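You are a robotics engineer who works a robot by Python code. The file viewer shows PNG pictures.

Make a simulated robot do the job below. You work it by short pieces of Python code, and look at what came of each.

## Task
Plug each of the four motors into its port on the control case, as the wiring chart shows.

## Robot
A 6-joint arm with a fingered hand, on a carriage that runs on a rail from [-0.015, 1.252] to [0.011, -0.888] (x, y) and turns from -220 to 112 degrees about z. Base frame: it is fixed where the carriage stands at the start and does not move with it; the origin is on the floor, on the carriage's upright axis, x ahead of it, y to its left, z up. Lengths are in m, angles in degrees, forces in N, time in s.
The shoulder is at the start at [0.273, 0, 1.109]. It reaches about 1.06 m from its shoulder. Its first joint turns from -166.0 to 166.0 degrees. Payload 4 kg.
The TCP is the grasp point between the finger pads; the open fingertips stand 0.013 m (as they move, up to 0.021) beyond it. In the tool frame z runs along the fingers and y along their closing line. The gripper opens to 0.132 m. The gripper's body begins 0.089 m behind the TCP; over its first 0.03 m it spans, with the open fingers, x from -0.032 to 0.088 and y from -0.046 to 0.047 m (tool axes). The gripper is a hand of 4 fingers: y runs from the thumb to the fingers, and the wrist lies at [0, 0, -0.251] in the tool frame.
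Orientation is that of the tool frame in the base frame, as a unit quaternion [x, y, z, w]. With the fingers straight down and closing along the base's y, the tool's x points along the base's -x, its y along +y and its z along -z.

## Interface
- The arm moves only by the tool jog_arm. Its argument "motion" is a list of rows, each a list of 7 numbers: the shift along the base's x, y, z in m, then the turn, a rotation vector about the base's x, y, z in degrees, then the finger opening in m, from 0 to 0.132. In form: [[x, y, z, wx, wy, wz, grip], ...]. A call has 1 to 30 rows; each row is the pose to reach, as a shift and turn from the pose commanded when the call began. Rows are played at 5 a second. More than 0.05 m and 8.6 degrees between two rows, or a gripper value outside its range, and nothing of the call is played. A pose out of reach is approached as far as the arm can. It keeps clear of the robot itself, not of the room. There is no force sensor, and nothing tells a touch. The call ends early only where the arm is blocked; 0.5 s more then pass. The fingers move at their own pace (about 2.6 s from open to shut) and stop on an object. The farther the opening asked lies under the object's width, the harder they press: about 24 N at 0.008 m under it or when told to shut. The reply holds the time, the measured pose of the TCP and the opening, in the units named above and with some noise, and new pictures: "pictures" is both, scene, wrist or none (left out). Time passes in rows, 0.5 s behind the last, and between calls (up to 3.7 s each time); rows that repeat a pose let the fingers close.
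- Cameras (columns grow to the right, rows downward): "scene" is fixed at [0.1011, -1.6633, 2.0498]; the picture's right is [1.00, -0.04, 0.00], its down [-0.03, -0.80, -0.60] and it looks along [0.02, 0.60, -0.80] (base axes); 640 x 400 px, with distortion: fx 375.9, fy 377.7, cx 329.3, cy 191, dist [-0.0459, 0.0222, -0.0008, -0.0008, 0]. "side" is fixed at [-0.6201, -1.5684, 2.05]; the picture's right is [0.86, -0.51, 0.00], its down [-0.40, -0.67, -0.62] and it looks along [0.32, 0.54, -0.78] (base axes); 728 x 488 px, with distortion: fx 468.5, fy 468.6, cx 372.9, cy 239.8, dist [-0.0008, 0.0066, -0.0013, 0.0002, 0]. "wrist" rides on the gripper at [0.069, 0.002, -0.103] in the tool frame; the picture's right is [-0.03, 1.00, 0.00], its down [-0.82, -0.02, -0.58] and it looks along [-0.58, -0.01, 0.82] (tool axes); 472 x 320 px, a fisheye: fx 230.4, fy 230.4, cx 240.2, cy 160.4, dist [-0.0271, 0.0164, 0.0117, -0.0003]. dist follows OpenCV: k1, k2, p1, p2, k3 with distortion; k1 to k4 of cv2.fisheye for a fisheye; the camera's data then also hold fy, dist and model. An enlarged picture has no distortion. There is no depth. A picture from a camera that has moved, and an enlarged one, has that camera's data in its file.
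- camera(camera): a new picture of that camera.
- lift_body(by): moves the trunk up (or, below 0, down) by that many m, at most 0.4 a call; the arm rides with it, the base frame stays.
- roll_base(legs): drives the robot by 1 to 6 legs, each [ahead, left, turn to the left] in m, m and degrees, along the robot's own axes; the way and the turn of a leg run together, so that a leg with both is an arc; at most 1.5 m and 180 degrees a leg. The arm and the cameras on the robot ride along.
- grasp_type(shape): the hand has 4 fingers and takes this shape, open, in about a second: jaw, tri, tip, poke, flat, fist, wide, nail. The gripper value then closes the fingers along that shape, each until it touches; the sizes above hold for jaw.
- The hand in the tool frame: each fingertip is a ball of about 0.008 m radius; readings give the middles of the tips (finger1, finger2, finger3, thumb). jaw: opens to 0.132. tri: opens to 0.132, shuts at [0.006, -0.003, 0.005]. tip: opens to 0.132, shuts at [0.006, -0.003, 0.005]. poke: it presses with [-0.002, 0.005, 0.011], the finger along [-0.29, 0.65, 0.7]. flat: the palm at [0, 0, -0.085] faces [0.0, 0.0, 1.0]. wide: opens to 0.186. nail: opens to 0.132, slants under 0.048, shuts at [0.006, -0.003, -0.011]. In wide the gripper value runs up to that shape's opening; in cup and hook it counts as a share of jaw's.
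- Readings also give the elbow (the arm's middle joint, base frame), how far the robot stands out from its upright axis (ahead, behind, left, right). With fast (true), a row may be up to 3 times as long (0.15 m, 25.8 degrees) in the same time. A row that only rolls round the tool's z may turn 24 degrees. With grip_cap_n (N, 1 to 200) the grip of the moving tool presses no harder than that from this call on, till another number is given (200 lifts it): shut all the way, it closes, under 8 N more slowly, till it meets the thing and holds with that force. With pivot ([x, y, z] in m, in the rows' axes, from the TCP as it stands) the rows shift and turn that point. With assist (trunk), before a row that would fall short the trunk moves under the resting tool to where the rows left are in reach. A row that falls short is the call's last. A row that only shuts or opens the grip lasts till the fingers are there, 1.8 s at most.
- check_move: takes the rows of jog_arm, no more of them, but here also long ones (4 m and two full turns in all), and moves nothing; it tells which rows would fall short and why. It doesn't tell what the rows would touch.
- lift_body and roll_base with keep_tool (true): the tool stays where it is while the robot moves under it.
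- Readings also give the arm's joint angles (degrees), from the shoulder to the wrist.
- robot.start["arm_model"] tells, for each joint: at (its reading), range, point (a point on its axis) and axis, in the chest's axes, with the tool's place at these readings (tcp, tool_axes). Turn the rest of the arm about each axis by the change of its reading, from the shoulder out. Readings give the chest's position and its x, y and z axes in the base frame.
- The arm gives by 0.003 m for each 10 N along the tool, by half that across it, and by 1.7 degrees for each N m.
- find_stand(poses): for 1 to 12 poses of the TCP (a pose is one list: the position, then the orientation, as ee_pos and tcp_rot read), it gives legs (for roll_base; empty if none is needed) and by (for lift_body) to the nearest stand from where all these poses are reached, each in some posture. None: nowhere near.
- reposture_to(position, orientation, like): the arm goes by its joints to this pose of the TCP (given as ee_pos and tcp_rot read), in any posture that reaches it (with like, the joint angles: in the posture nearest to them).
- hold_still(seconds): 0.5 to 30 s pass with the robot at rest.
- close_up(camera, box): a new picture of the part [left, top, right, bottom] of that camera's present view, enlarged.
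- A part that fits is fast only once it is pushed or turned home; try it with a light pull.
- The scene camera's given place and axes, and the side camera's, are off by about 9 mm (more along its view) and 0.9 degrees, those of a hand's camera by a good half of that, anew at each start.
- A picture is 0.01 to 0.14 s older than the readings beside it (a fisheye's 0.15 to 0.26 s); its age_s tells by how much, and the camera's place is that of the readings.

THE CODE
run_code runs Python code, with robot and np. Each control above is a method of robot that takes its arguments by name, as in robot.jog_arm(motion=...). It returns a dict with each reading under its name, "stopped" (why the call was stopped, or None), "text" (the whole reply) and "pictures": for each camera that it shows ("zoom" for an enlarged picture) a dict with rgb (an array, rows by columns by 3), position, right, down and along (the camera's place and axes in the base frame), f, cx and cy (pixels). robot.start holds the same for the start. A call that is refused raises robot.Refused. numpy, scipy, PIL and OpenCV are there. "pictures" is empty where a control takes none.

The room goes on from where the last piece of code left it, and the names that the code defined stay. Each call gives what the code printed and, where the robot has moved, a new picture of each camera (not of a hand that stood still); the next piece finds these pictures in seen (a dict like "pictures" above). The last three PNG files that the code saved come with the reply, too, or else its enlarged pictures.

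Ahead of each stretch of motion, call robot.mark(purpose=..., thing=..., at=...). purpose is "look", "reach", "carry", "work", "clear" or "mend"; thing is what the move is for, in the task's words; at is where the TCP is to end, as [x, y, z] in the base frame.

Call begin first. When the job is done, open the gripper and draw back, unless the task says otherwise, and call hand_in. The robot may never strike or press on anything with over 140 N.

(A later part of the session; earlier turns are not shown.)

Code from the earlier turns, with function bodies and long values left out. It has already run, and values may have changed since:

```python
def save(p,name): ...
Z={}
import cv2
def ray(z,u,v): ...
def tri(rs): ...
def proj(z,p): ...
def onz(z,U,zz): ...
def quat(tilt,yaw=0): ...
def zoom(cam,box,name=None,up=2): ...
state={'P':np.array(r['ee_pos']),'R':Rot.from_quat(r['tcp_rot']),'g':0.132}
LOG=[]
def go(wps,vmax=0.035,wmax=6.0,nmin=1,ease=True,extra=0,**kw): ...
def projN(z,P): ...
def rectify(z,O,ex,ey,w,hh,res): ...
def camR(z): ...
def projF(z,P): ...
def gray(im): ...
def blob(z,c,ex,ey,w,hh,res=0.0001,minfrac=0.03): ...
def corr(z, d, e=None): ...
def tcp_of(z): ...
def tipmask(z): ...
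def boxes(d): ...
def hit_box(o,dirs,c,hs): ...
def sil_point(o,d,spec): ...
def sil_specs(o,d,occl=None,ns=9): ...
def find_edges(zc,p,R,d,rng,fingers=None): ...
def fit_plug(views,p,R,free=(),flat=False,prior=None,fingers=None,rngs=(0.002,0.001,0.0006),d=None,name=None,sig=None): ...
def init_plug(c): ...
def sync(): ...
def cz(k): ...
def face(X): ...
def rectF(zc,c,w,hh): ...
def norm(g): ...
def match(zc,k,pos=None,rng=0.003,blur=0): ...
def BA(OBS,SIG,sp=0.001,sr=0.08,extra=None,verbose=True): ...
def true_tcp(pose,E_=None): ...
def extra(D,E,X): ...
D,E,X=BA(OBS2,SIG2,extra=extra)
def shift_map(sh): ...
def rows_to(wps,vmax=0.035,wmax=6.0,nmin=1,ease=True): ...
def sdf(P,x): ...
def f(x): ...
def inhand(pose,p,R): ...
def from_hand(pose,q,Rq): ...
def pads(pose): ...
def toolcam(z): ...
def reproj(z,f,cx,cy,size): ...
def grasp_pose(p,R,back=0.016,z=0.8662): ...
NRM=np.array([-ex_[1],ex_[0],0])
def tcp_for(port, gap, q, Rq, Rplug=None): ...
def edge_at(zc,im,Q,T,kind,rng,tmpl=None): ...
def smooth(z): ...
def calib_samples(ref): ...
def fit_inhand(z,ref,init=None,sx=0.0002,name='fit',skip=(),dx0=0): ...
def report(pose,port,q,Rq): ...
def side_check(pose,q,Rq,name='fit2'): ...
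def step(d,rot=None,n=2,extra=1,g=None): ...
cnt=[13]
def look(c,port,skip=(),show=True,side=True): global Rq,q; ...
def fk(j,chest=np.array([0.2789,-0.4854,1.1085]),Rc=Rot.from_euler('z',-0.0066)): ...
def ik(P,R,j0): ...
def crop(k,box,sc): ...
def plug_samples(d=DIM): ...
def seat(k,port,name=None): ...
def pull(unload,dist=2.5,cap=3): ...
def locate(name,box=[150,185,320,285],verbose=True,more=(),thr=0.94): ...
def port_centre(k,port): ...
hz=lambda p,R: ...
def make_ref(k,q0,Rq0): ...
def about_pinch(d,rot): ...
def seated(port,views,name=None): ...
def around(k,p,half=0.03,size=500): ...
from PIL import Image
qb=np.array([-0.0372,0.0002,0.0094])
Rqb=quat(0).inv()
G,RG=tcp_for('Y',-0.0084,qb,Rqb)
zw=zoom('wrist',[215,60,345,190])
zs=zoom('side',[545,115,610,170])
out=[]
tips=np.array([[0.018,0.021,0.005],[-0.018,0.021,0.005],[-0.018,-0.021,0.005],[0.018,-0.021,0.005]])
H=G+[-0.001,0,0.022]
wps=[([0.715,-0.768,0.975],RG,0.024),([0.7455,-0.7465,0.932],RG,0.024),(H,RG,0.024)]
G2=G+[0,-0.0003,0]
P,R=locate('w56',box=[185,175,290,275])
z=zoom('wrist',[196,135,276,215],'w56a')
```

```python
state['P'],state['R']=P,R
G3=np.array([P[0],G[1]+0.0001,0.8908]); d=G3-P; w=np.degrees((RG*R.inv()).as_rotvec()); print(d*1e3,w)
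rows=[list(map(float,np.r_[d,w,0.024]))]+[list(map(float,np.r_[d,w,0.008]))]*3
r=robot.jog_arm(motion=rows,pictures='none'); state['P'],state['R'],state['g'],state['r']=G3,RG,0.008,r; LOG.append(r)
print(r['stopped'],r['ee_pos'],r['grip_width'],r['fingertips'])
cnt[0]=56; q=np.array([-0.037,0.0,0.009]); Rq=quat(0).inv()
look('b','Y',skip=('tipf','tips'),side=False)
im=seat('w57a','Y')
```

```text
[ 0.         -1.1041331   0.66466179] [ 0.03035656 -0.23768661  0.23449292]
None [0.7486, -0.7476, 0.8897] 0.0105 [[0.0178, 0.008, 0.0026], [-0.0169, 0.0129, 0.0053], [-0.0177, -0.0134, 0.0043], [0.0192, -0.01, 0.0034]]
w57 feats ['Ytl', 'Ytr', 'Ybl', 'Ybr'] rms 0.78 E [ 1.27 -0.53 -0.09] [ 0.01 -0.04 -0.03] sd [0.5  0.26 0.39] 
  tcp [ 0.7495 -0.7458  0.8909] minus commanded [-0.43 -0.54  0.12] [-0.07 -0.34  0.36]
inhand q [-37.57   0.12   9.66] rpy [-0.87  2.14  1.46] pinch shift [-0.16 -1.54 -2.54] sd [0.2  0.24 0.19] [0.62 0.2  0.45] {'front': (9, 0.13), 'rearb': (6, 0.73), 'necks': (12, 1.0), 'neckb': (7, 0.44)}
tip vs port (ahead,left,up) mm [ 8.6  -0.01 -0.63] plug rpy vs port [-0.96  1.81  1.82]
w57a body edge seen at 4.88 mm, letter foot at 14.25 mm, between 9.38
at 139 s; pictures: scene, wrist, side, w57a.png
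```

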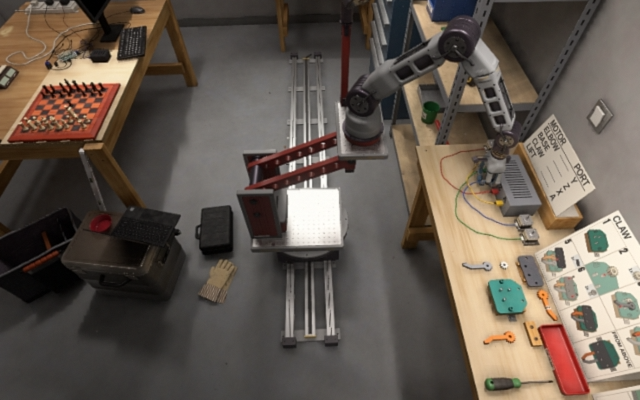

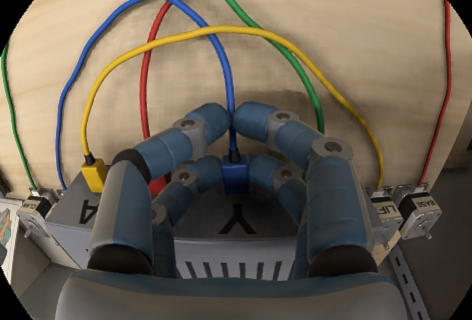

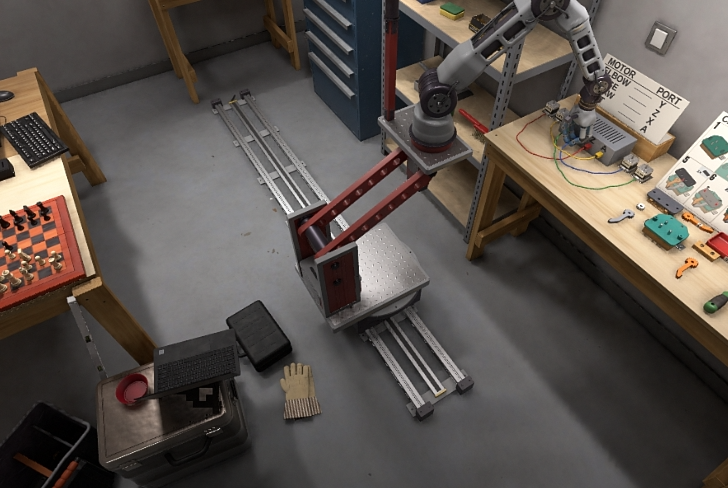

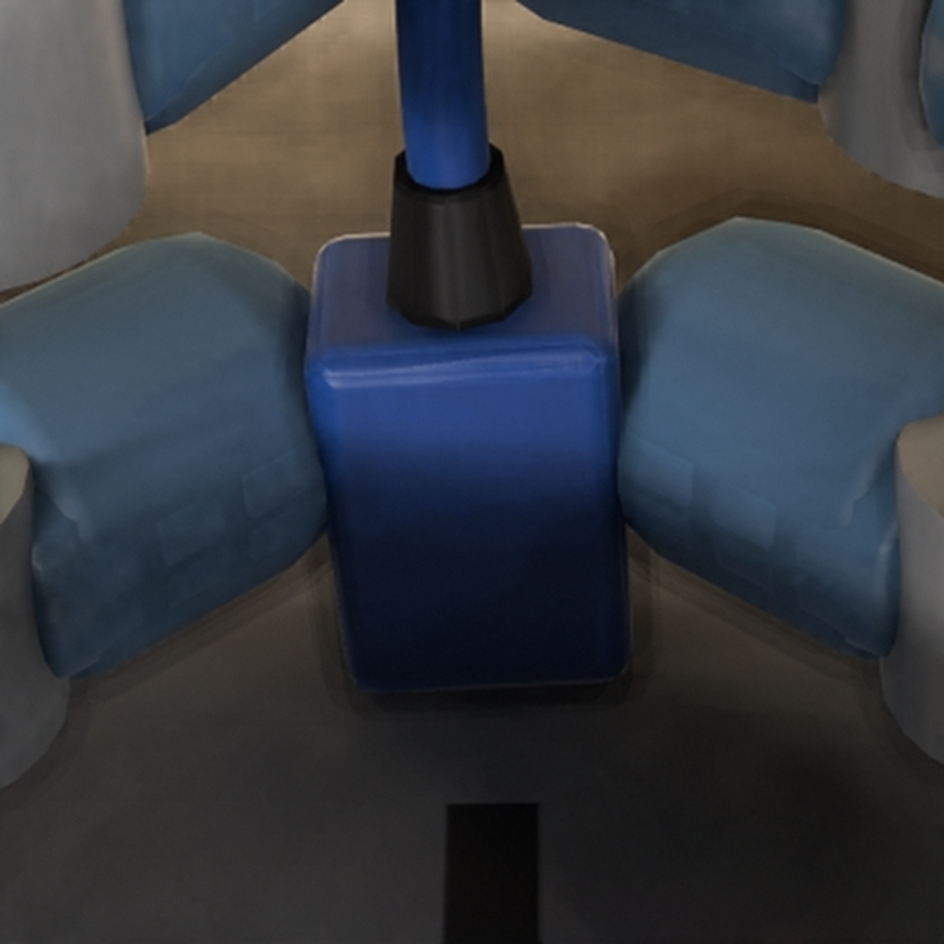

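```python
robot.mark(purpose='mend',thing='press the blue ELBOW plug home in port Y',at=[float(v) for v in state['P']+NRM*0.001])
step([5.8,0.7,-0.9],n=4,extra=2)
look('b','Y',skip=('tipf','tips'),side=False)
im=seat('w58a','Y'); Image.fromarray(im).save('seat.png')
```

```text
rows 6 stopped None t 140.9 pos [0.7522, -0.7458, 0.8889] err mm [-3.5 -1.3 -1. ] roterr [ 0.   -0.23  0.45] grip 0.0079
 tips [[0.0185, 0.0091, 0.0039], [-0.0178, 0.0142, 0.0058], [-0.0182, -0.0149, 0.0061], [0.0173, -0.0102, 0.0051]] chest [0.2787, -0.4853, 1.1085]
w58 feats ['Ytl', 'Ytr', 'Ybr'] rms 0.76 E [ 2.07  1.13 -1.03] [-0.01 -0.03  0.01] sd [0.59 0.23 0.47] 
  tcp [ 0.7533 -0.7447  0.8901] minus commanded [-2.45 -0.21  0.23] [-0.01 -0.22  0.29]
inhand q [-32.16  -0.84   5.4 ] rpy [-1.37  4.5  -1.38] pinch shift [ 5.11 -1.66 -7.48] sd [0.55 0.34 0.53] [0.77 0.46 0.62] {'front': (8, 0.11), 'necks': (12, 1.48), 'neckb': (5, 1.22)}
tip vs port (ahead,left,up) mm [ 6.93 -0.43  2.35] plug rpy vs port [-1.37  4.29 -1.08]
w58a body edge seen at 4.88 mm, letter foot at 14.25 mm, between 9.38
at 141 s; pictures: scene, wrist, side, w58a.png, seat.png
```

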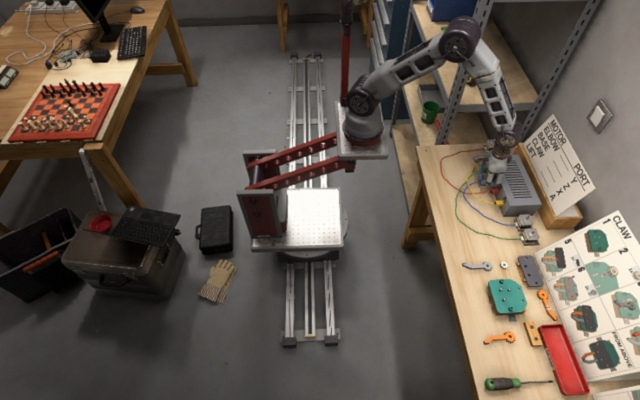

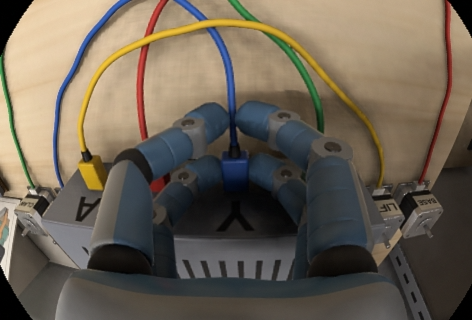

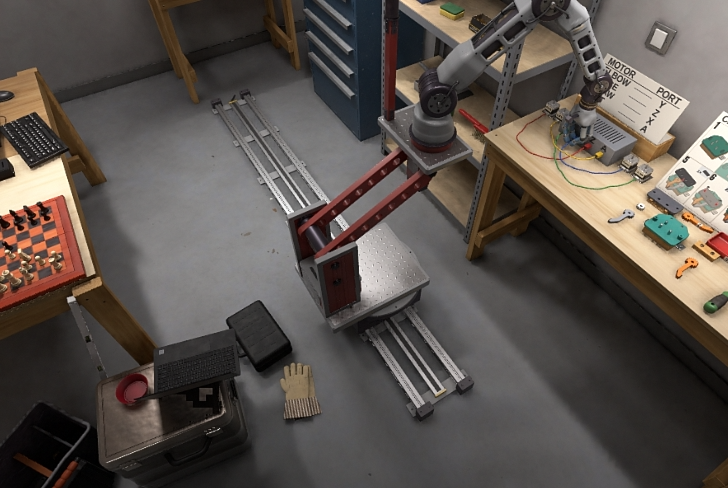

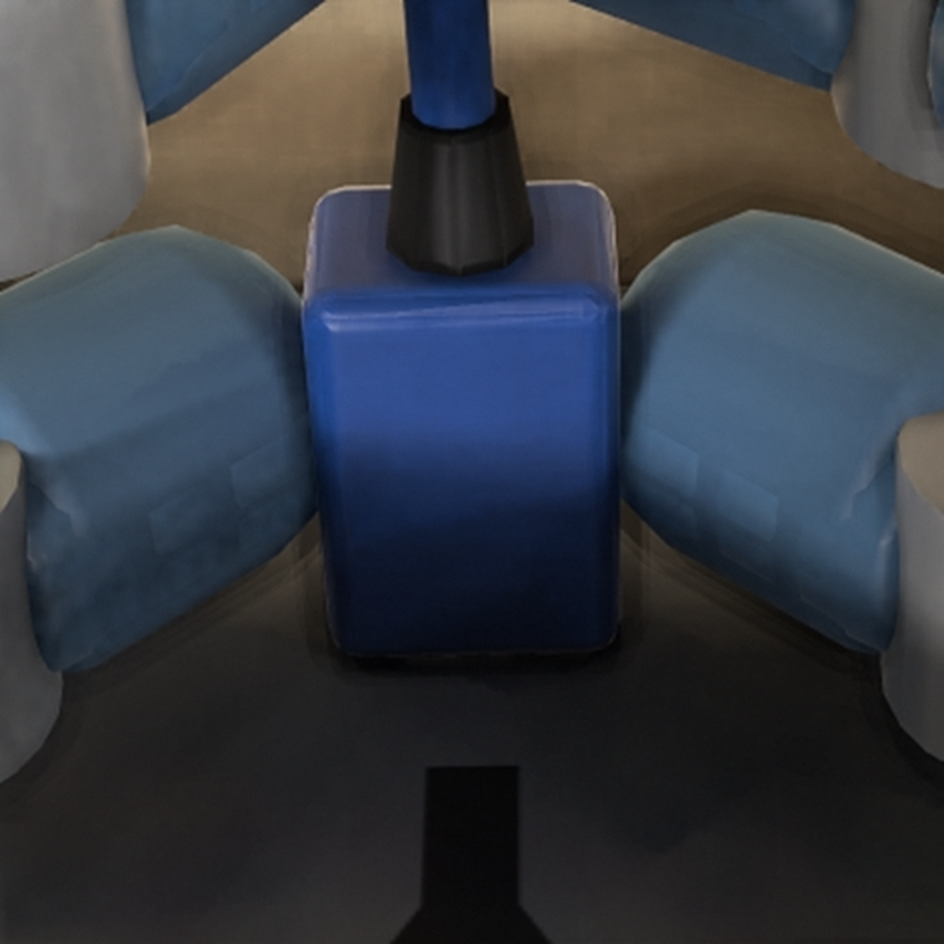

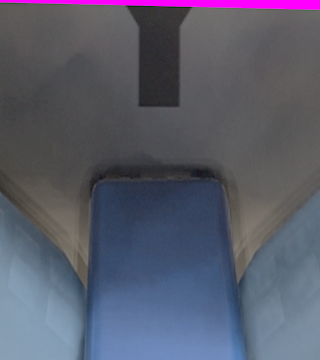

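```python
ims=[]
for k,p in (('w51a','A'),('w52a','A'),('w58a','Y'),('w57a','Y'),('w35a','Y'),('w36a','Y')):
    im=seat(k,p); ims.append(cv2.resize(im[90:210,80:240],None,fx=3,fy=3,interpolation=cv2.INTER_CUBIC))
for k in ('w40a','w41a','w42a'):
    im=seat(k,'Z'); ims.append(cv2.resize(im[90:210,80:240],None,fx=3,fy=3,interpolation=cv2.INTER_CUBIC))
Image.fromarray(np.vstack([np.hstack(ims[i:i+3]) for i in (0,3,6)])).save('seat.png')
zz=zoom('side',[565,125,605,152],'s58')
zz=zoom('scene',[478,166,516,200],'c58')
```

```text
w51a body edge seen at 5.13 mm, letter foot at 14.38 mm, between 9.25
w52a body edge seen at 5.38 mm, letter foot at 14.50 mm, between 9.12
w58a body edge seen at 4.88 mm, letter foot at 14.25 mm, between 9.38
w57a body edge seen at 4.88 mm, letter foot at 14.25 mm, between 9.38
w35a body edge seen at 4.75 mm, letter foot at 14.12 mm, between 9.38
w36a body edge seen at 4.75 mm, letter foot at 14.12 mm, between 9.38
w40a body edge seen at 5.00 mm, letter foot at 14.38 mm, between 9.38
w41a body edge seen at 5.13 mm, letter foot at 14.25 mm, between 9.12
w42a body edge seen at 5.25 mm, letter foot at 14.50 mm, between 9.25
at 141 s; pictures: seat.png, s58.png, c58.png
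```

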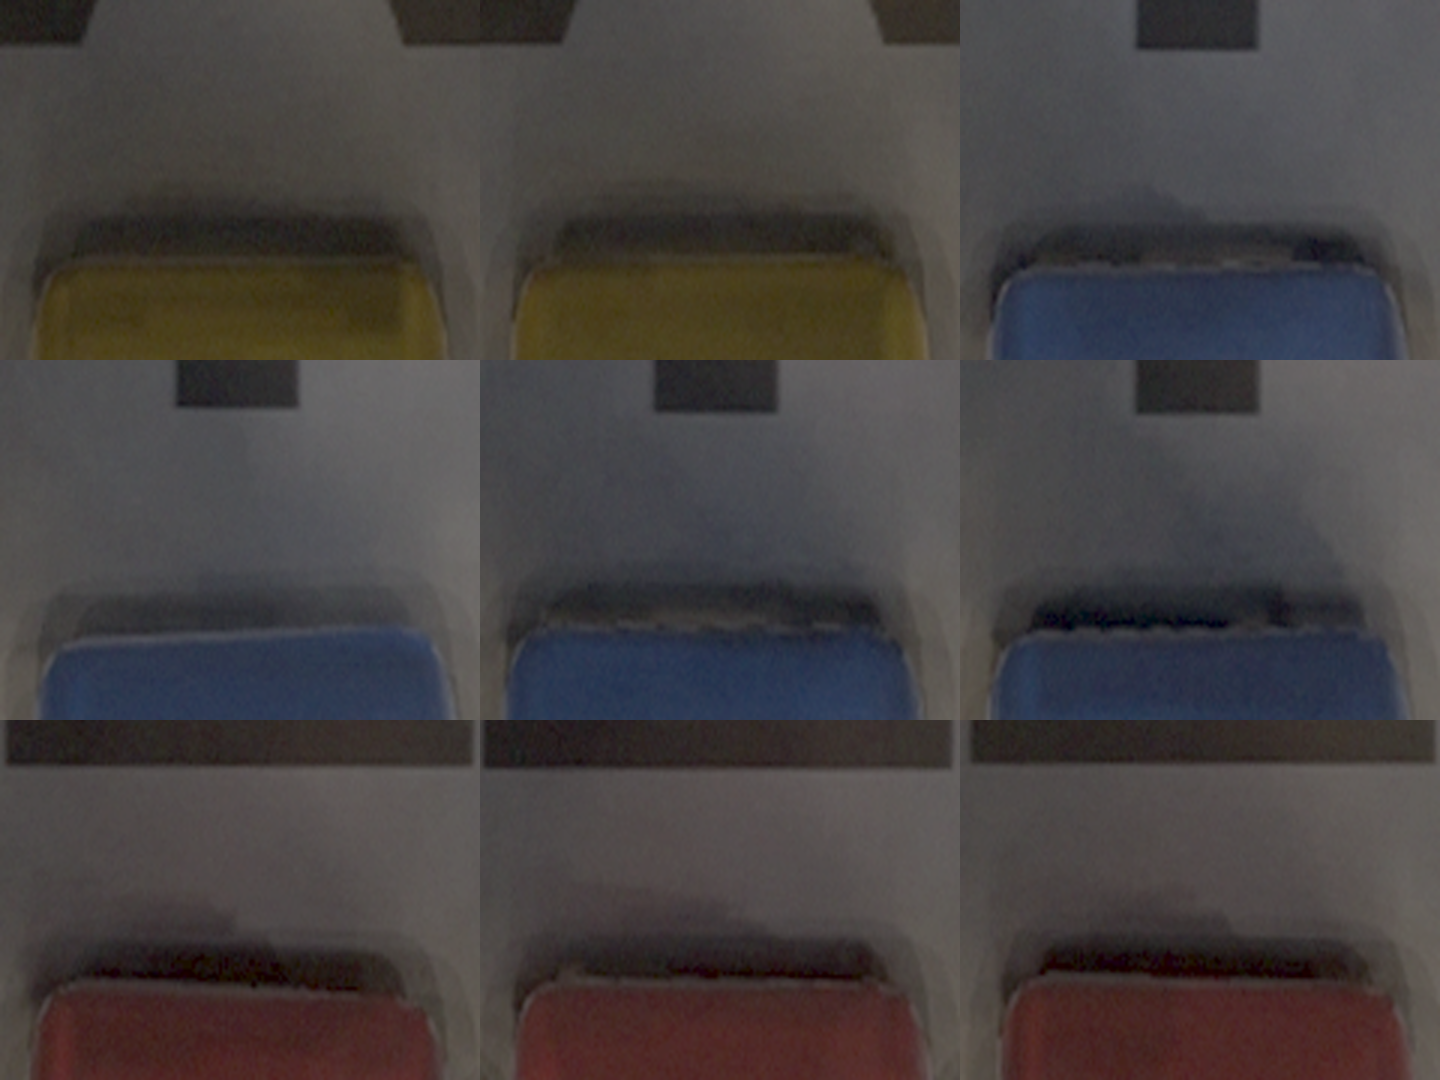

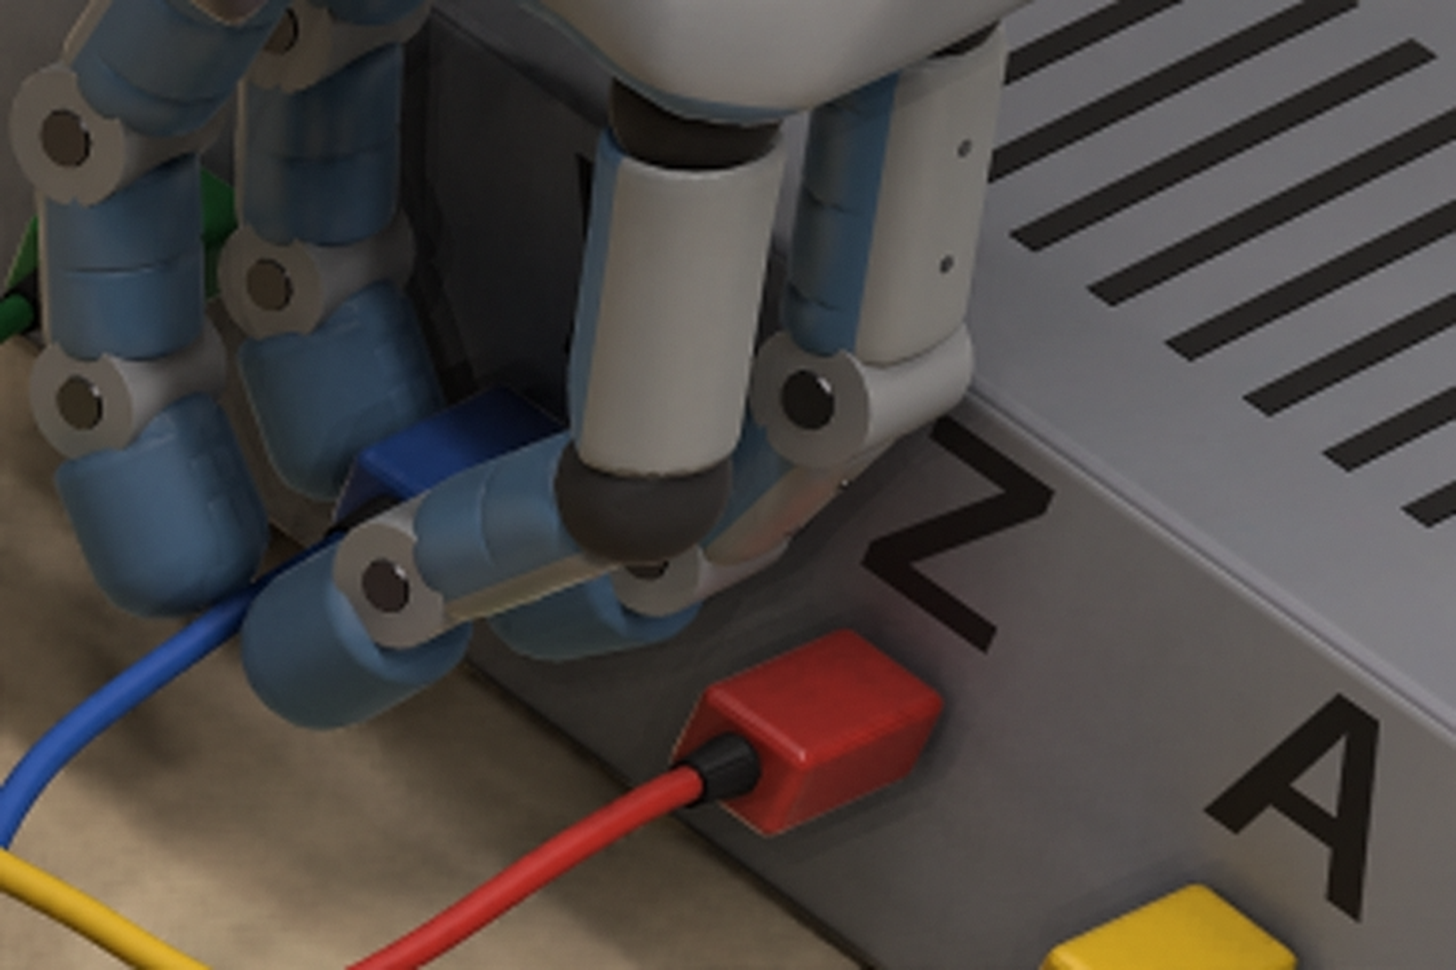

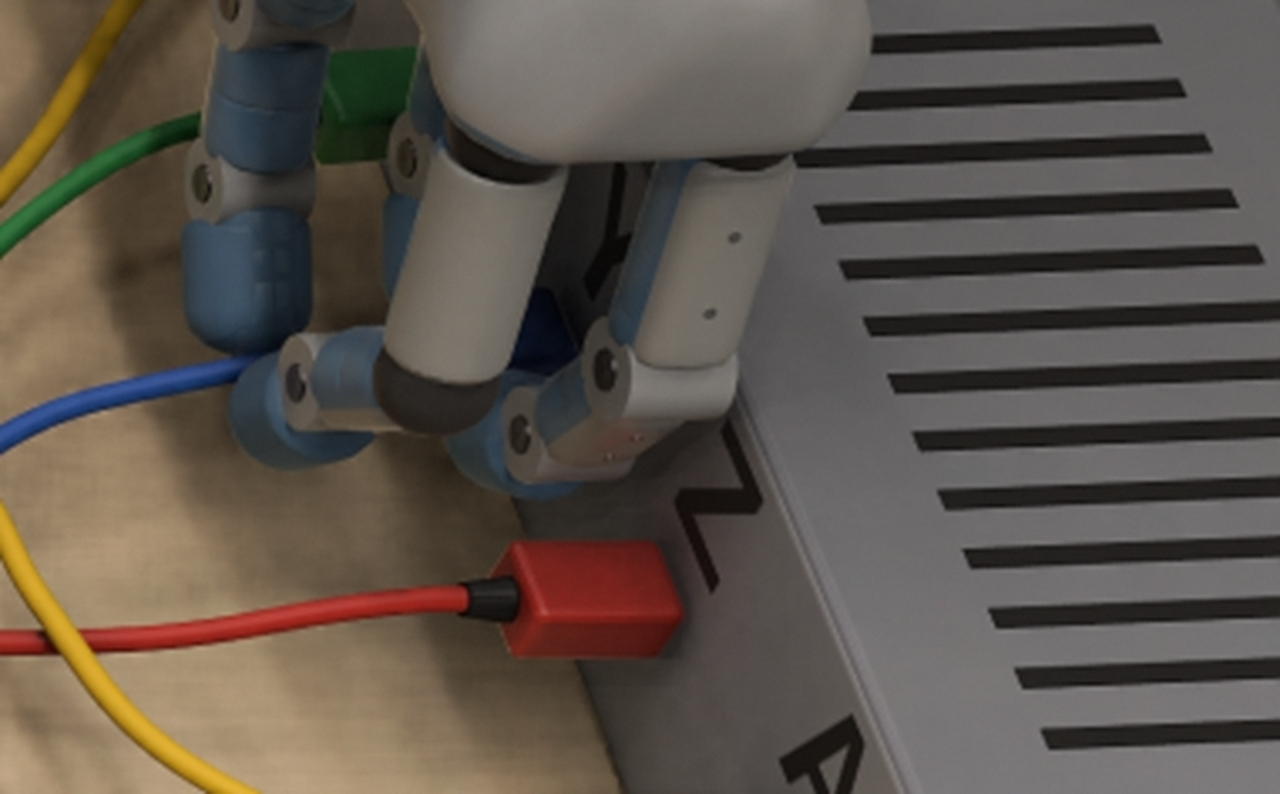

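```python
robot.mark(purpose='work',thing='light pull on the blue ELBOW plug in port Y',at=[float(v) for v in state['P']-NRM*0.006])
pull(3.0,2.8)
P,R=locate('w59',box=[185,175,290,275])
z=zoom('wrist',[196,135,276,215],'w59a'); z['pose']='w59'
ims=[]
for k in ('w58a','w59a'):
    im=seat(k,'Y'); ims.append(cv2.resize(im[90:210,80:240],None,fx=3,fy=3,interpolation=cv2.INTER_CUBIC))
Image.fromarray(np.hstack(ims)).save('seat.png')
```

```text
rows 5 stopped None t 142.4 pos [0.7506, -0.7462, 0.8892] err mm [ 0.7 -1.6 -0.7] roterr [-0.11 -0.34  0.33] grip 0.008
 tips [[0.0179, 0.0119, 0.0048], [-0.0181, 0.0148, 0.006], [-0.0183, -0.0138, 0.0064], [0.0191, -0.0118, 0.006]] chest [0.279, -0.4854, 1.1084]
w59 feats ['Ytl', 'Ytr', 'Ybr'] rms 0.49 E [ 0.42  1.49 -0.22] [ 0.02 -0.   -0.  ] sd [0.49 0.24 0.39] 
  tcp [ 0.7519 -0.7451  0.8901] minus commanded [ 1.96 -0.55  0.16] [-0.1  -0.47  0.27]
w58a body edge seen at 4.88 mm, letter foot at 14.25 mm, between 9.38
w59a body edge seen at 5.13 mm, letter foot at 14.25 mm, between 9.12
at 142 s; pictures: scene, wrist, side, w59a.png, seat.png
```

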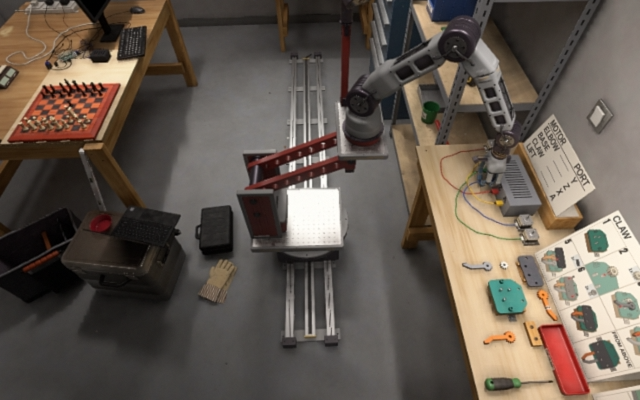

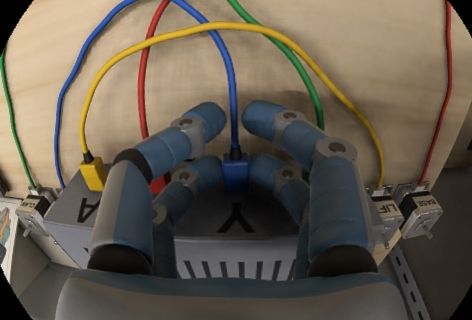

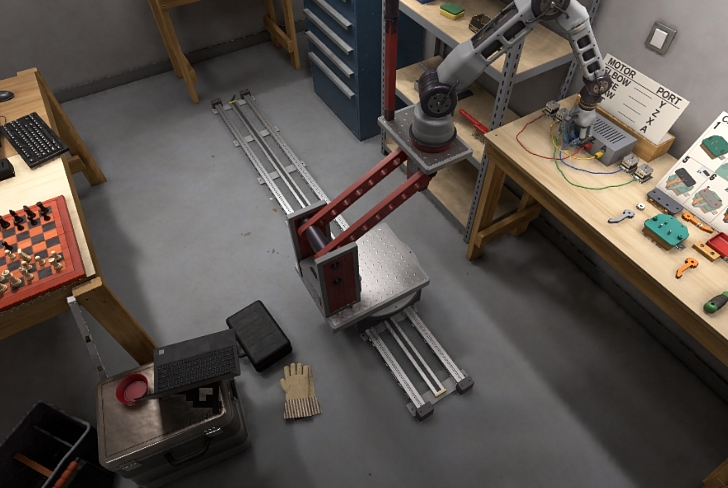

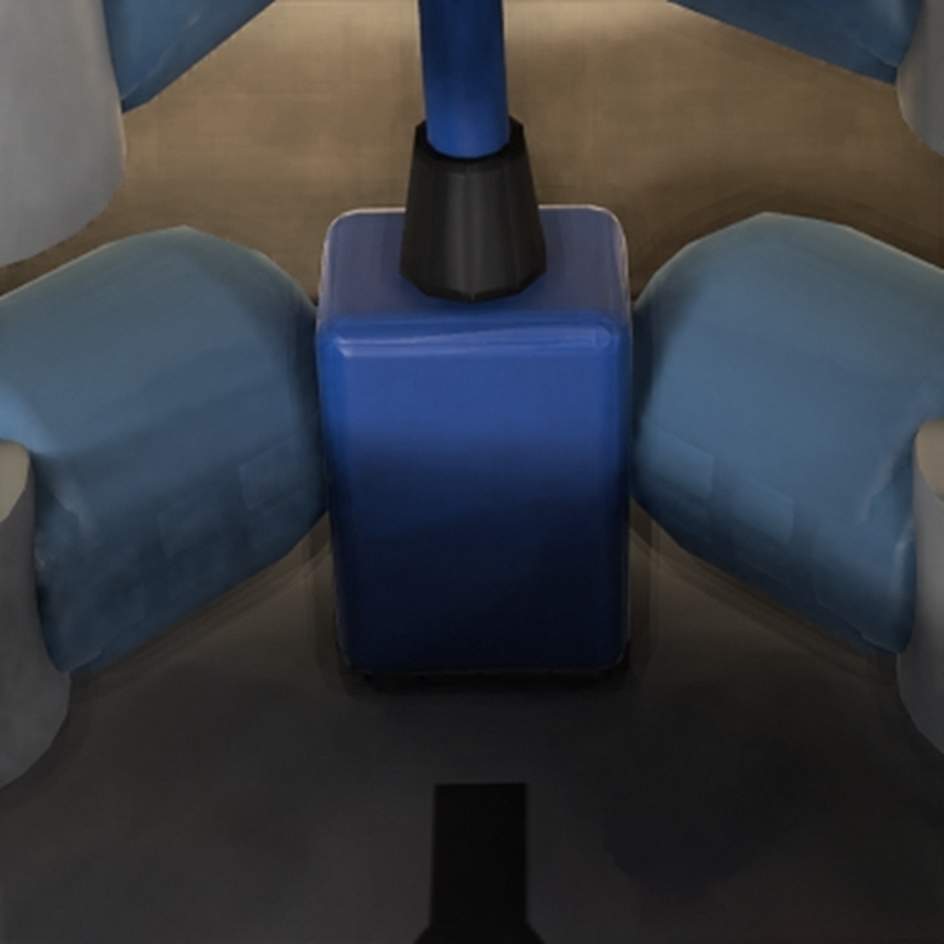

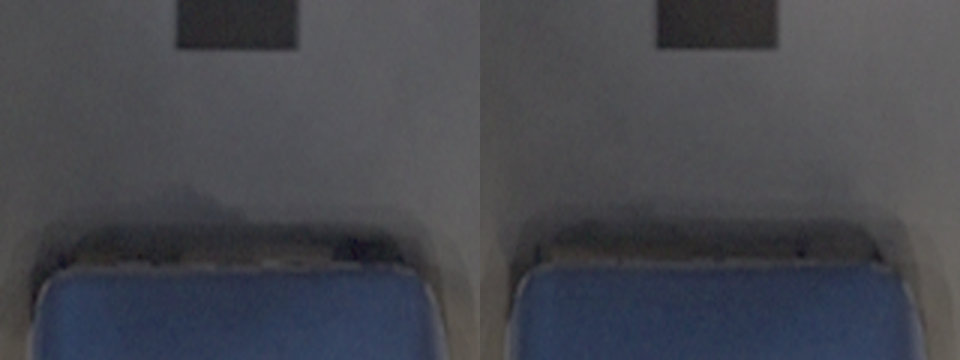

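```python
F=np.array([0.645,-0.775,1.04])
robot.mark(purpose='clear',thing='blue ELBOW plug and control case',at=[float(v) for v in F])
r=go([(state['P']+NRM*0.0015,state['R'],0.026)],nmin=1,extra=4,grip_cap_n=200)
if min(abs(v[1]) for v in r['fingertips'])>0.0168:
    P0=state['P'].copy()
    wps=[(P0+[-0.001,0,0.018],state['R'],0.026),(P0+[-0.012,-0.001,0.052],state['R'],0.04),(F,quat(0,0.7),0.132)]
    go(wps,vmax=0.02,extra=2)
    zz=zoom('side',[530,100,630,167],'sv')
else: print('still touching')
```

```text
rows 5 stopped None t 143.5 pos [0.7506, -0.7462, 0.8892] err mm [-0.8 -1.7 -0.7] roterr [ 0.   -0.23  0.45] grip 0.0264
 tips [[0.0175, 0.0209, 0.0058], [-0.0184, 0.0215, 0.0057], [-0.0177, -0.0196, 0.0046], [0.0184, -0.0207, 0.0047]] chest [0.2789, -0.4854, 1.1085]
rows 17 stopped None t 147.4 pos [0.6441, -0.776, 1.0406] err mm [-0.9 -1.   0.6] roterr [ 0.   -0.23  0.45] grip 0.1102
 tips [[0.018, 0.066, 0.006], [-0.0179, 0.0656, 0.0058], [-0.0172, -0.0656, 0.0056], [0.0194, -0.067, 0.0056]] chest [0.2789, -0.4854, 1.1085]
at 148 s; pictures: scene, wrist, side, sv.png
```

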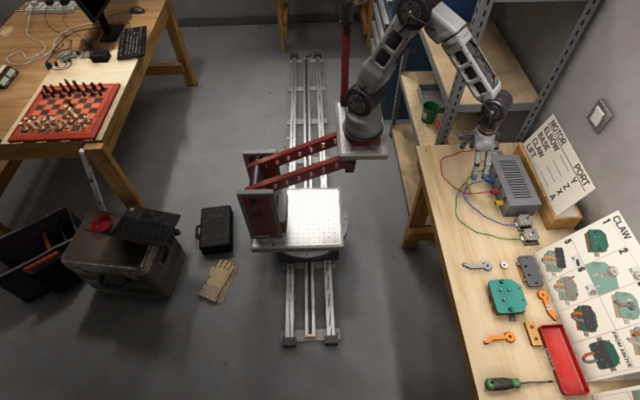

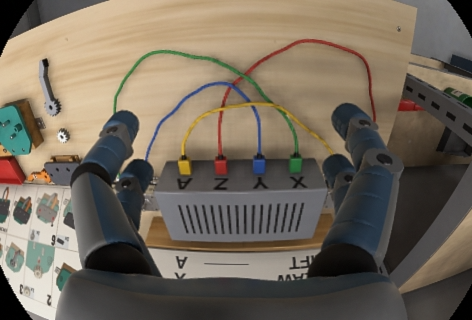

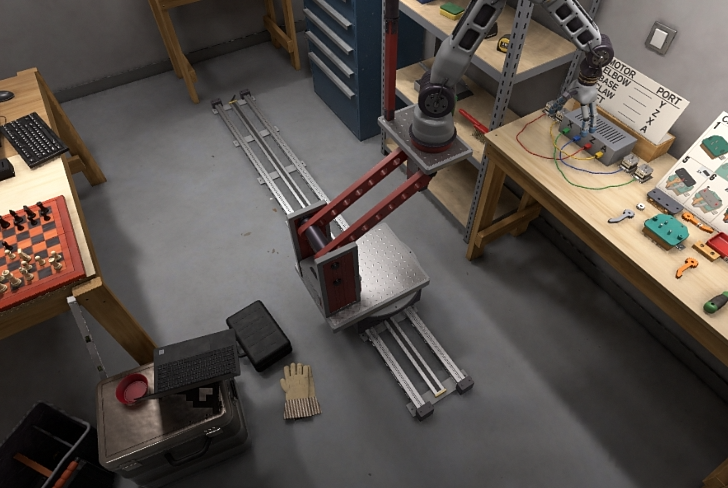

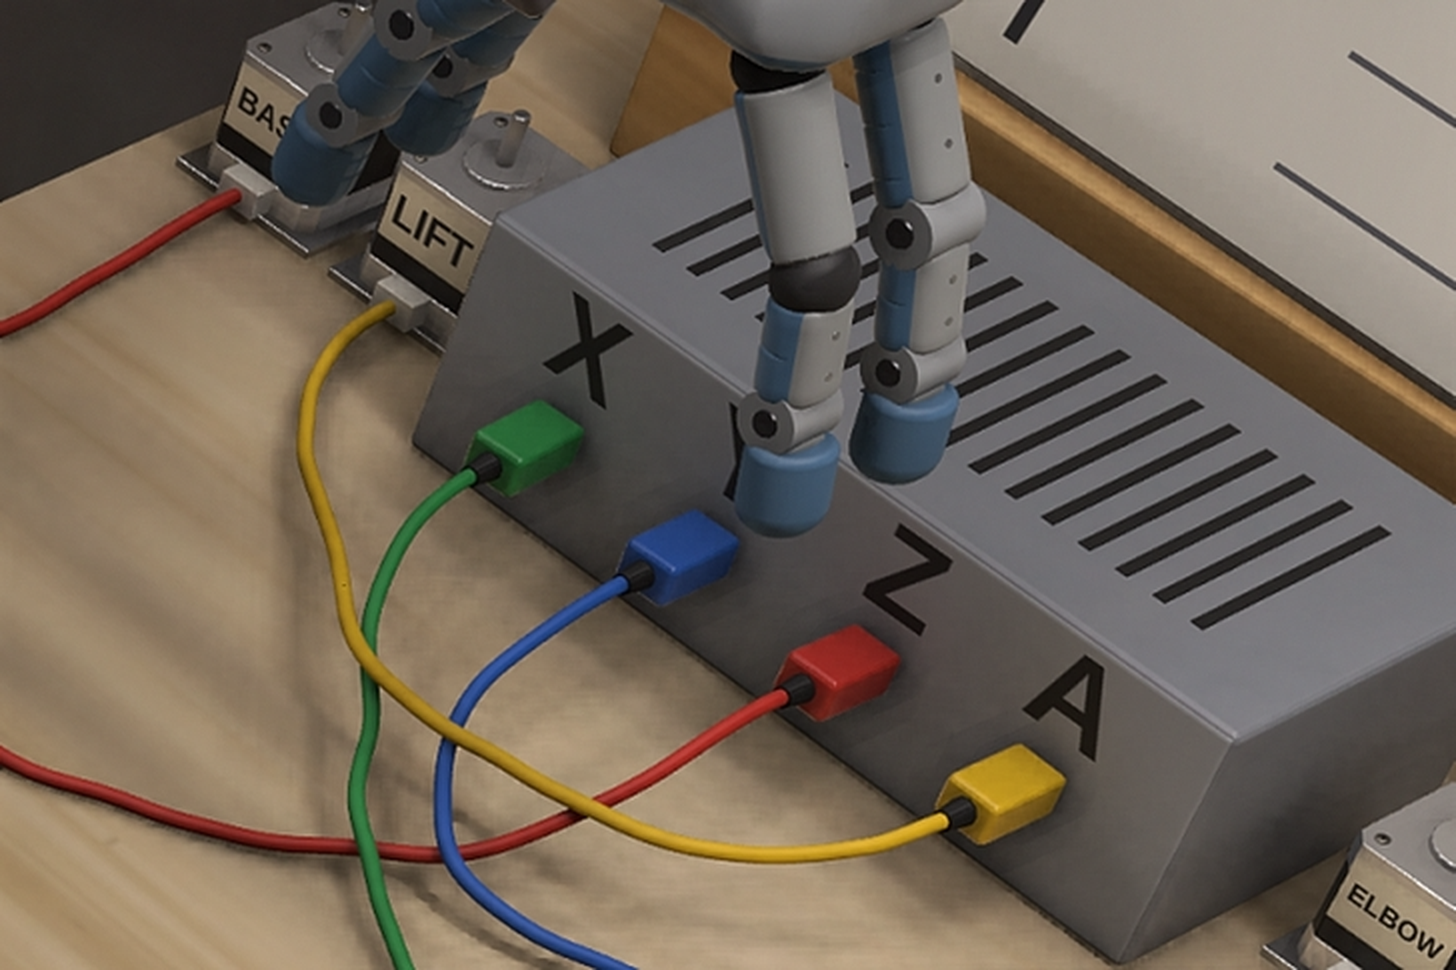

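```python
P,R=locate('w60',box=[170,150,315,200])
ims=[]
for k,box in (('A',[165,148,205,194]),('Z',[201,148,241,194]),('Y',[239,148,279,194]),('X',[277,146,317,192])):
    z=zoom('wrist',box); z['pose']='w60'; Z['w60'+k]=z
    ims.append(seat('w60'+k,k))
Image.fromarray(np.hstack(ims)).resize((1600,450),Image.LANCZOS).save('seat.png')
Z['s60']=zoom('side',[558,122,610,162]); Z['c60']=zoom('scene',[478,166,516,212])
for k in 'XYZA': seated(k,['s60','c60','w60'+k])
zz=zoom('side',[520,55,700,200],'sv')
zz=zoom('wrist',[100,25,390,235],'wv')
```

```text
w60 feats ['Xtl', 'Xtr', 'Xbl', 'Xbr', 'Ytl', 'Ytr', 'Ybl', 'Ybr', 'Ztl', 'Ztr', 'Zbl', 'Zbr', 'Atl', 'Atr', 'Abl', 'Abr'] rms 0.41 E [1.26 0.22 0.08] [-0.07 -0.02 -0.07] sd [0.4  0.59 0.36] 
  tcp [ 0.6459 -0.7755  1.0417] minus commanded [ 0.86 -0.49  1.73] [-0.12 -0.21  0.3 ]
w60A body edge seen at 5.38 mm, letter foot at 14.50 mm, between 9.12
w60Z body edge seen at 5.50 mm, letter foot at 14.38 mm, between 8.88
w60Y body edge seen at 5.25 mm, letter foot at 14.12 mm, between 8.88
w60X body edge seen at 4.75 mm, letter foot at 14.38 mm, between 9.62
fit p [ 0.7864 -0.6898  0.8817] rpy [-0.81 -0.72  2.2 ] n [42, 22, 46] rms 0.84 sd mm [0.1  0.06 0.13] deg [0.42 0.57 0.19] {}
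X body front vs port (ahead,left,up) mm [-0.34 -0.38 -0.06]
fit p [ 0.7876 -0.7444  0.8817] rpy [0.11 1.1  0.79] n [42, 40, 46] rms 1.43 sd mm [0.08 0.09 0.13] deg [0.53 0.53 0.24] {}
Y body front vs port (ahead,left,up) mm [ 0.08  0.31 -0.1 ]
fit p [ 0.7874 -0.8001  0.8825] rpy [-2.42  3.54 -0.14] n [41, 40, 46] rms 1.04 sd mm [0.06 0.05 0.1 ] deg [0.39 0.4  0.2 ] {}
Z body front vs port (ahead,left,up) mm [-0.72 -0.52  0.68]
fit p [ 0.7888 -0.8543  0.8821] rpy [ 1.74  0.03 -0.33] n [42, 41, 45] rms 1.31 sd mm [0.06 0.05 0.12] deg [0.52 0.53 0.21] {}
A body front vs port (ahead,left,up) mm [0.03 0.28 0.26]
at 148 s; pictures: seat.png, sv.png, wv.png
```

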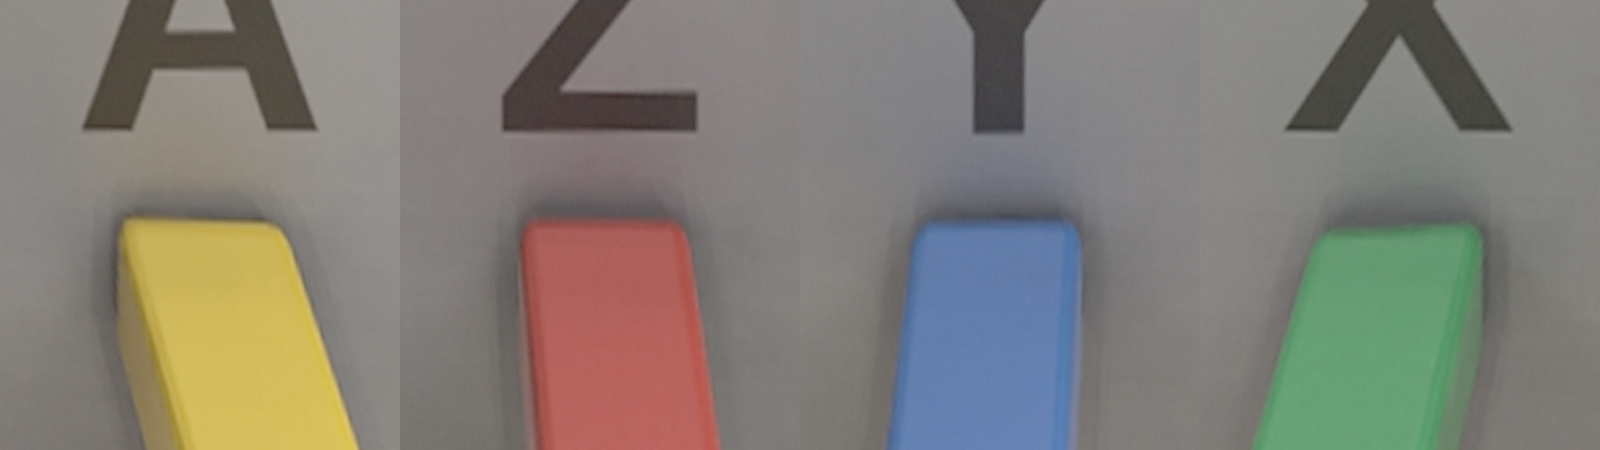

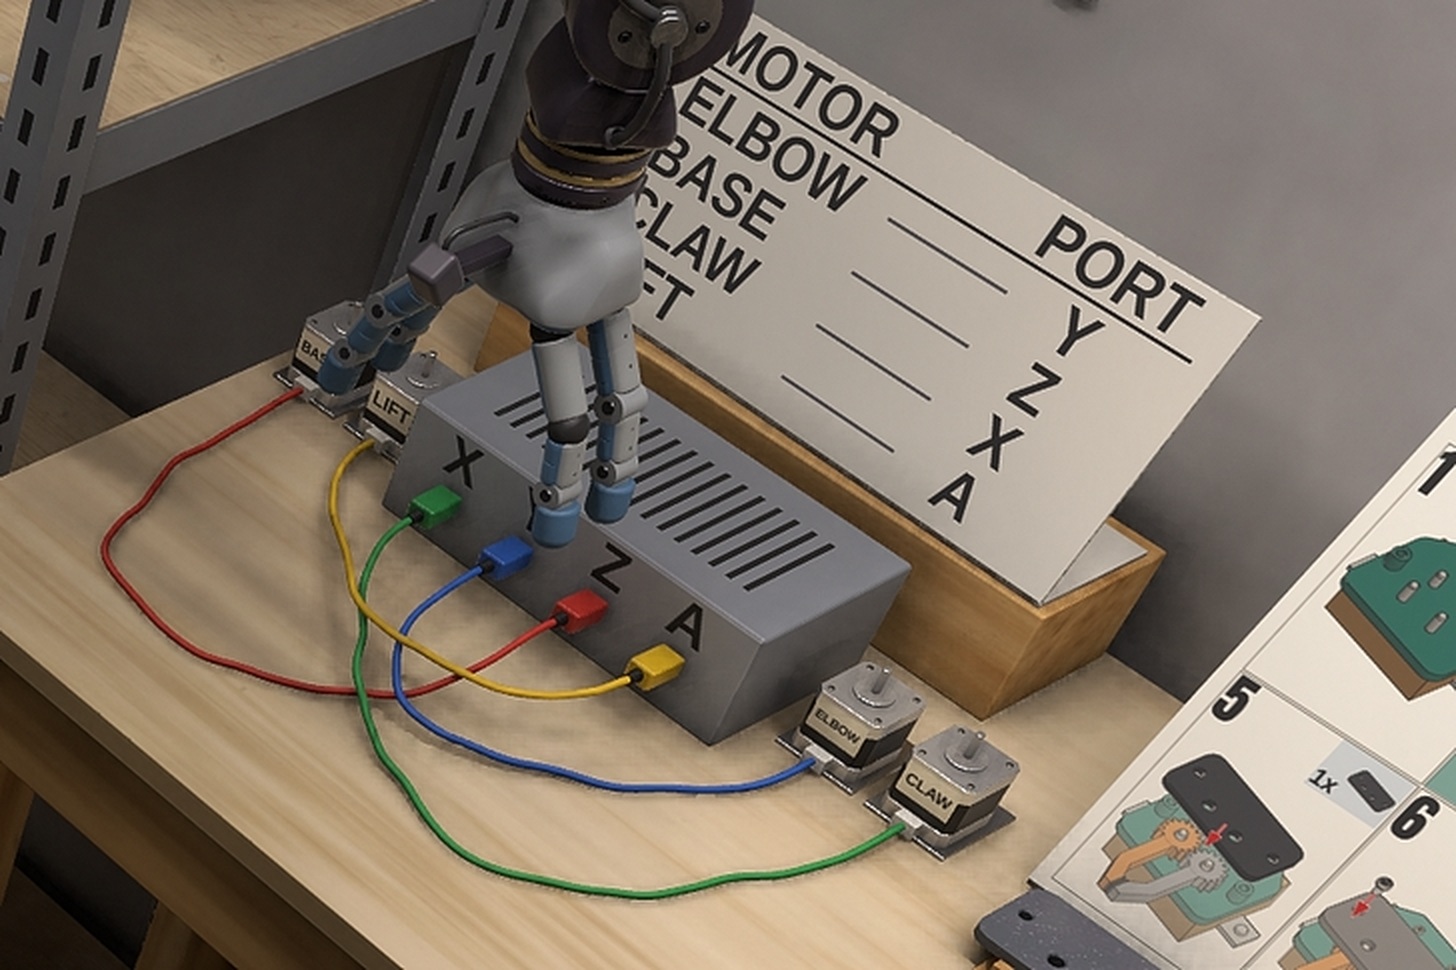

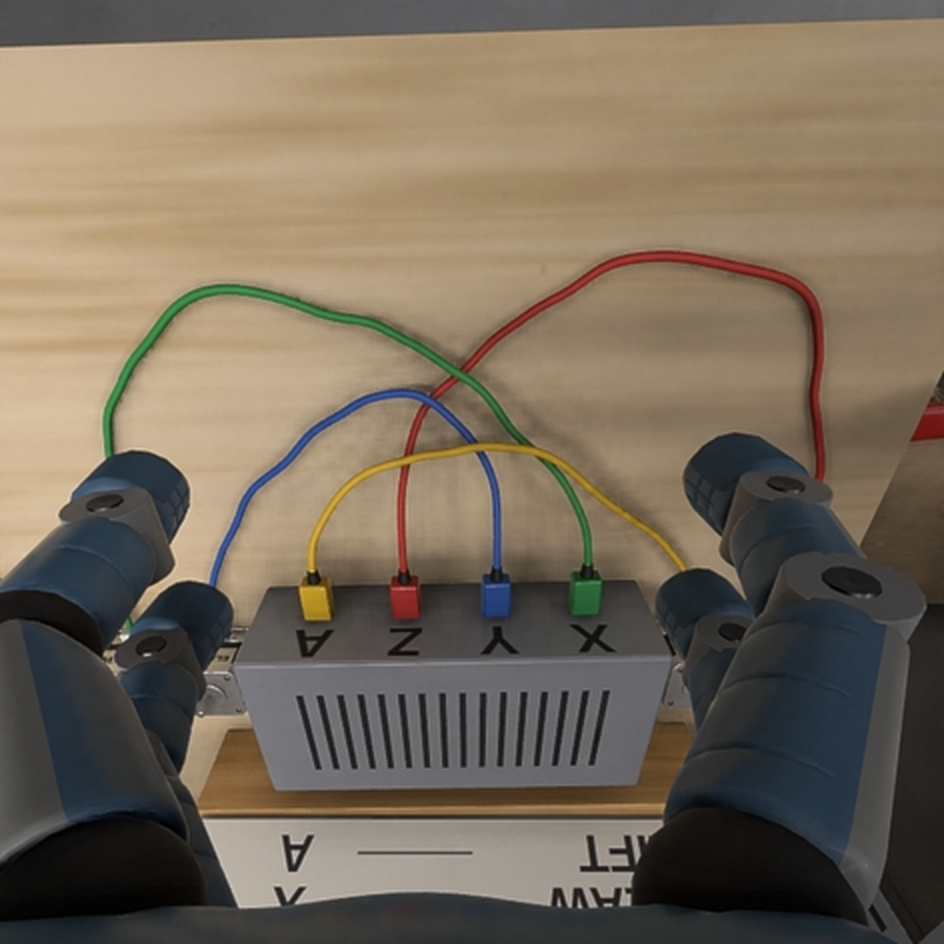

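```python
ims=[];names=[]
for k in Z:
    if k[0]=='w' and k[1:3].isdigit() and 12<=int(k[1:3])<=24 and Z[k].get('pose') in E and k.endswith('a'):
        zc=cz(k); u=proj(zc,X['X']+[0,0,0.012]); h,w=zc['rgb'].shape[:2]
        if 30<u[0]<w-30 and 30<u[1]<h-30:
            try:
                im=seat(k,'X'); ims.append(cv2.resize(im[90:210,80:240],None,fx=3,fy=3,interpolation=cv2.INTER_CUBIC)); names.append(k); print('   ',true_tcp(Z[k]['pose'])[0].round(4), Z[Z[k]['pose']].get('r',{}).get('time_s'))
            except Exception as e: print(k,e)
ims=ims[-6:]; print(names[-6:])
while len(ims)%3: ims.append(ims[0]*0)
Image.fromarray(np.vstack([np.hstack(ims[i:i+3]) for i in range(0,len(ims),3)])).save('seat.png')
for r in LOG:
    if 28<r['time_s']<45: print(r['time_s'],r['ee_pos'],r['grip_width'])
```

```text
w13a body edge seen at 2.00 mm, letter foot at 14.12 mm, between 12.13
    [ 0.7369 -0.69    0.8955] 34.8
w14a body edge seen at 1.87 mm, letter foot at 14.25 mm, between 12.38
    [ 0.7398 -0.6886  0.8951] 35.8
w15a body edge seen at 0.50 mm, letter foot at 14.25 mm, between 13.75
    [ 0.7395 -0.6909  0.894 ] 36.6
w16a body edge seen at 2.37 mm, letter foot at 14.25 mm, between 11.88
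    [ 0.7431 -0.6906  0.8936] 37.9
w17a body edge seen at 4.25 mm, letter foot at 14.25 mm, between 10.00
    [ 0.7512 -0.6898  0.893 ] 39.6
w18a body edge seen at 4.50 mm, letter foot at 14.12 mm, between 9.62
    [ 0.7509 -0.6896  0.8943] 40.3
w19a body edge seen at 4.75 mm, letter foot at 14.38 mm, between 9.62
    [ 0.7512 -0.6905  0.893 ] 41.7
w20a body edge seen at 4.50 mm, letter foot at 14.12 mm, between 9.62
    [ 0.7497 -0.6906  0.8935] 42.8
['w15a', 'w16a', 'w17a', 'w18a', 'w19a', 'w20a']
29.1 [0.692, -0.7851, 0.8648] 0.022
30.6 [0.693, -0.7858, 0.864] 0.0091
33.7 [0.7333, -0.6932, 0.8922] 0.009
34.8 [0.736, -0.6916, 0.8937] 0.009
35.8 [0.7381, -0.6906, 0.8941] 0.0091
36.6 [0.7385, -0.6922, 0.8927] 0.009
37.9 [0.7416, -0.6925, 0.8927] 0.009
39.6 [0.7491, -0.6912, 0.8919] 0.0088
40.3 [0.7501, -0.6912, 0.8921] 0.0089
41.7 [0.7498, -0.6924, 0.8917] 0.0087
42.8 [0.7489, -0.692, 0.8916] 0.0087
44.1 [0.7488, -0.6932, 0.8897] 0.0264
at 148 s; pictures: seat.png
```

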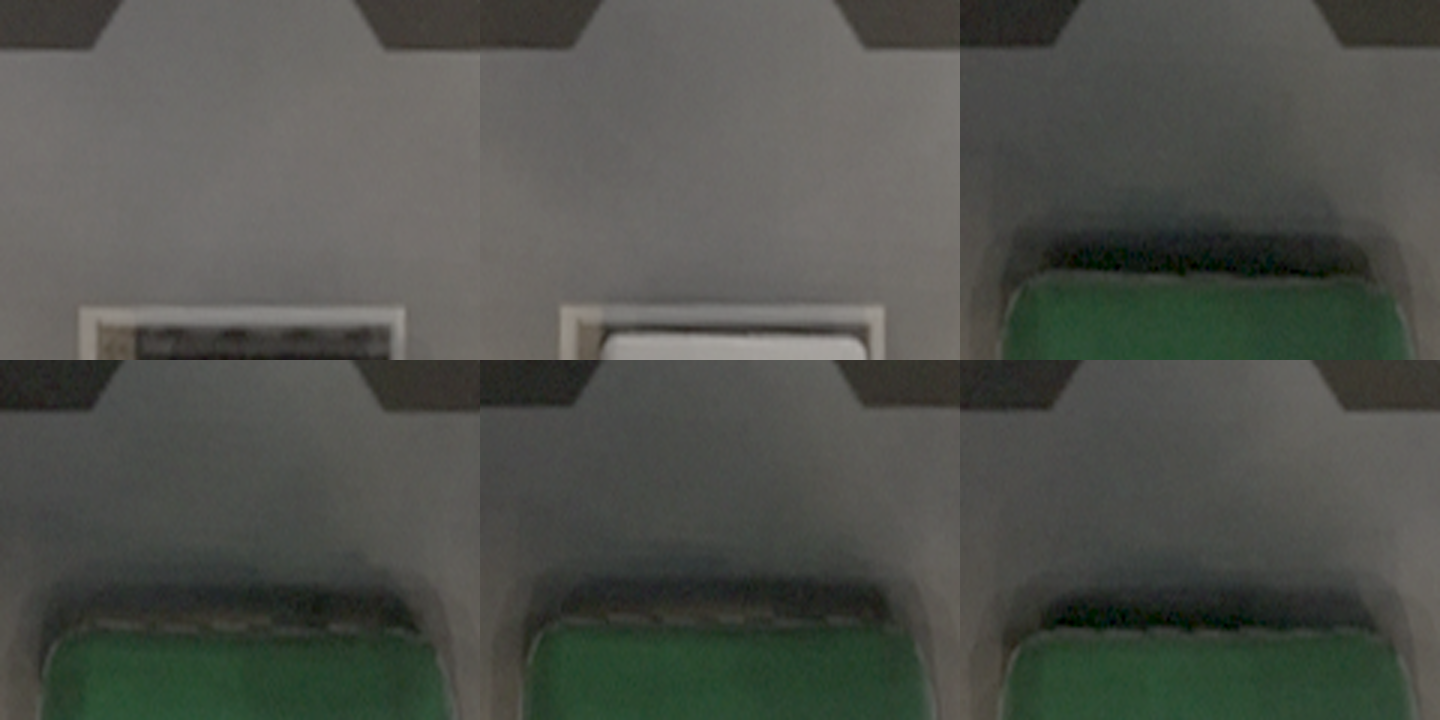

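Request:
hand_in()

```text
Handed in.
```

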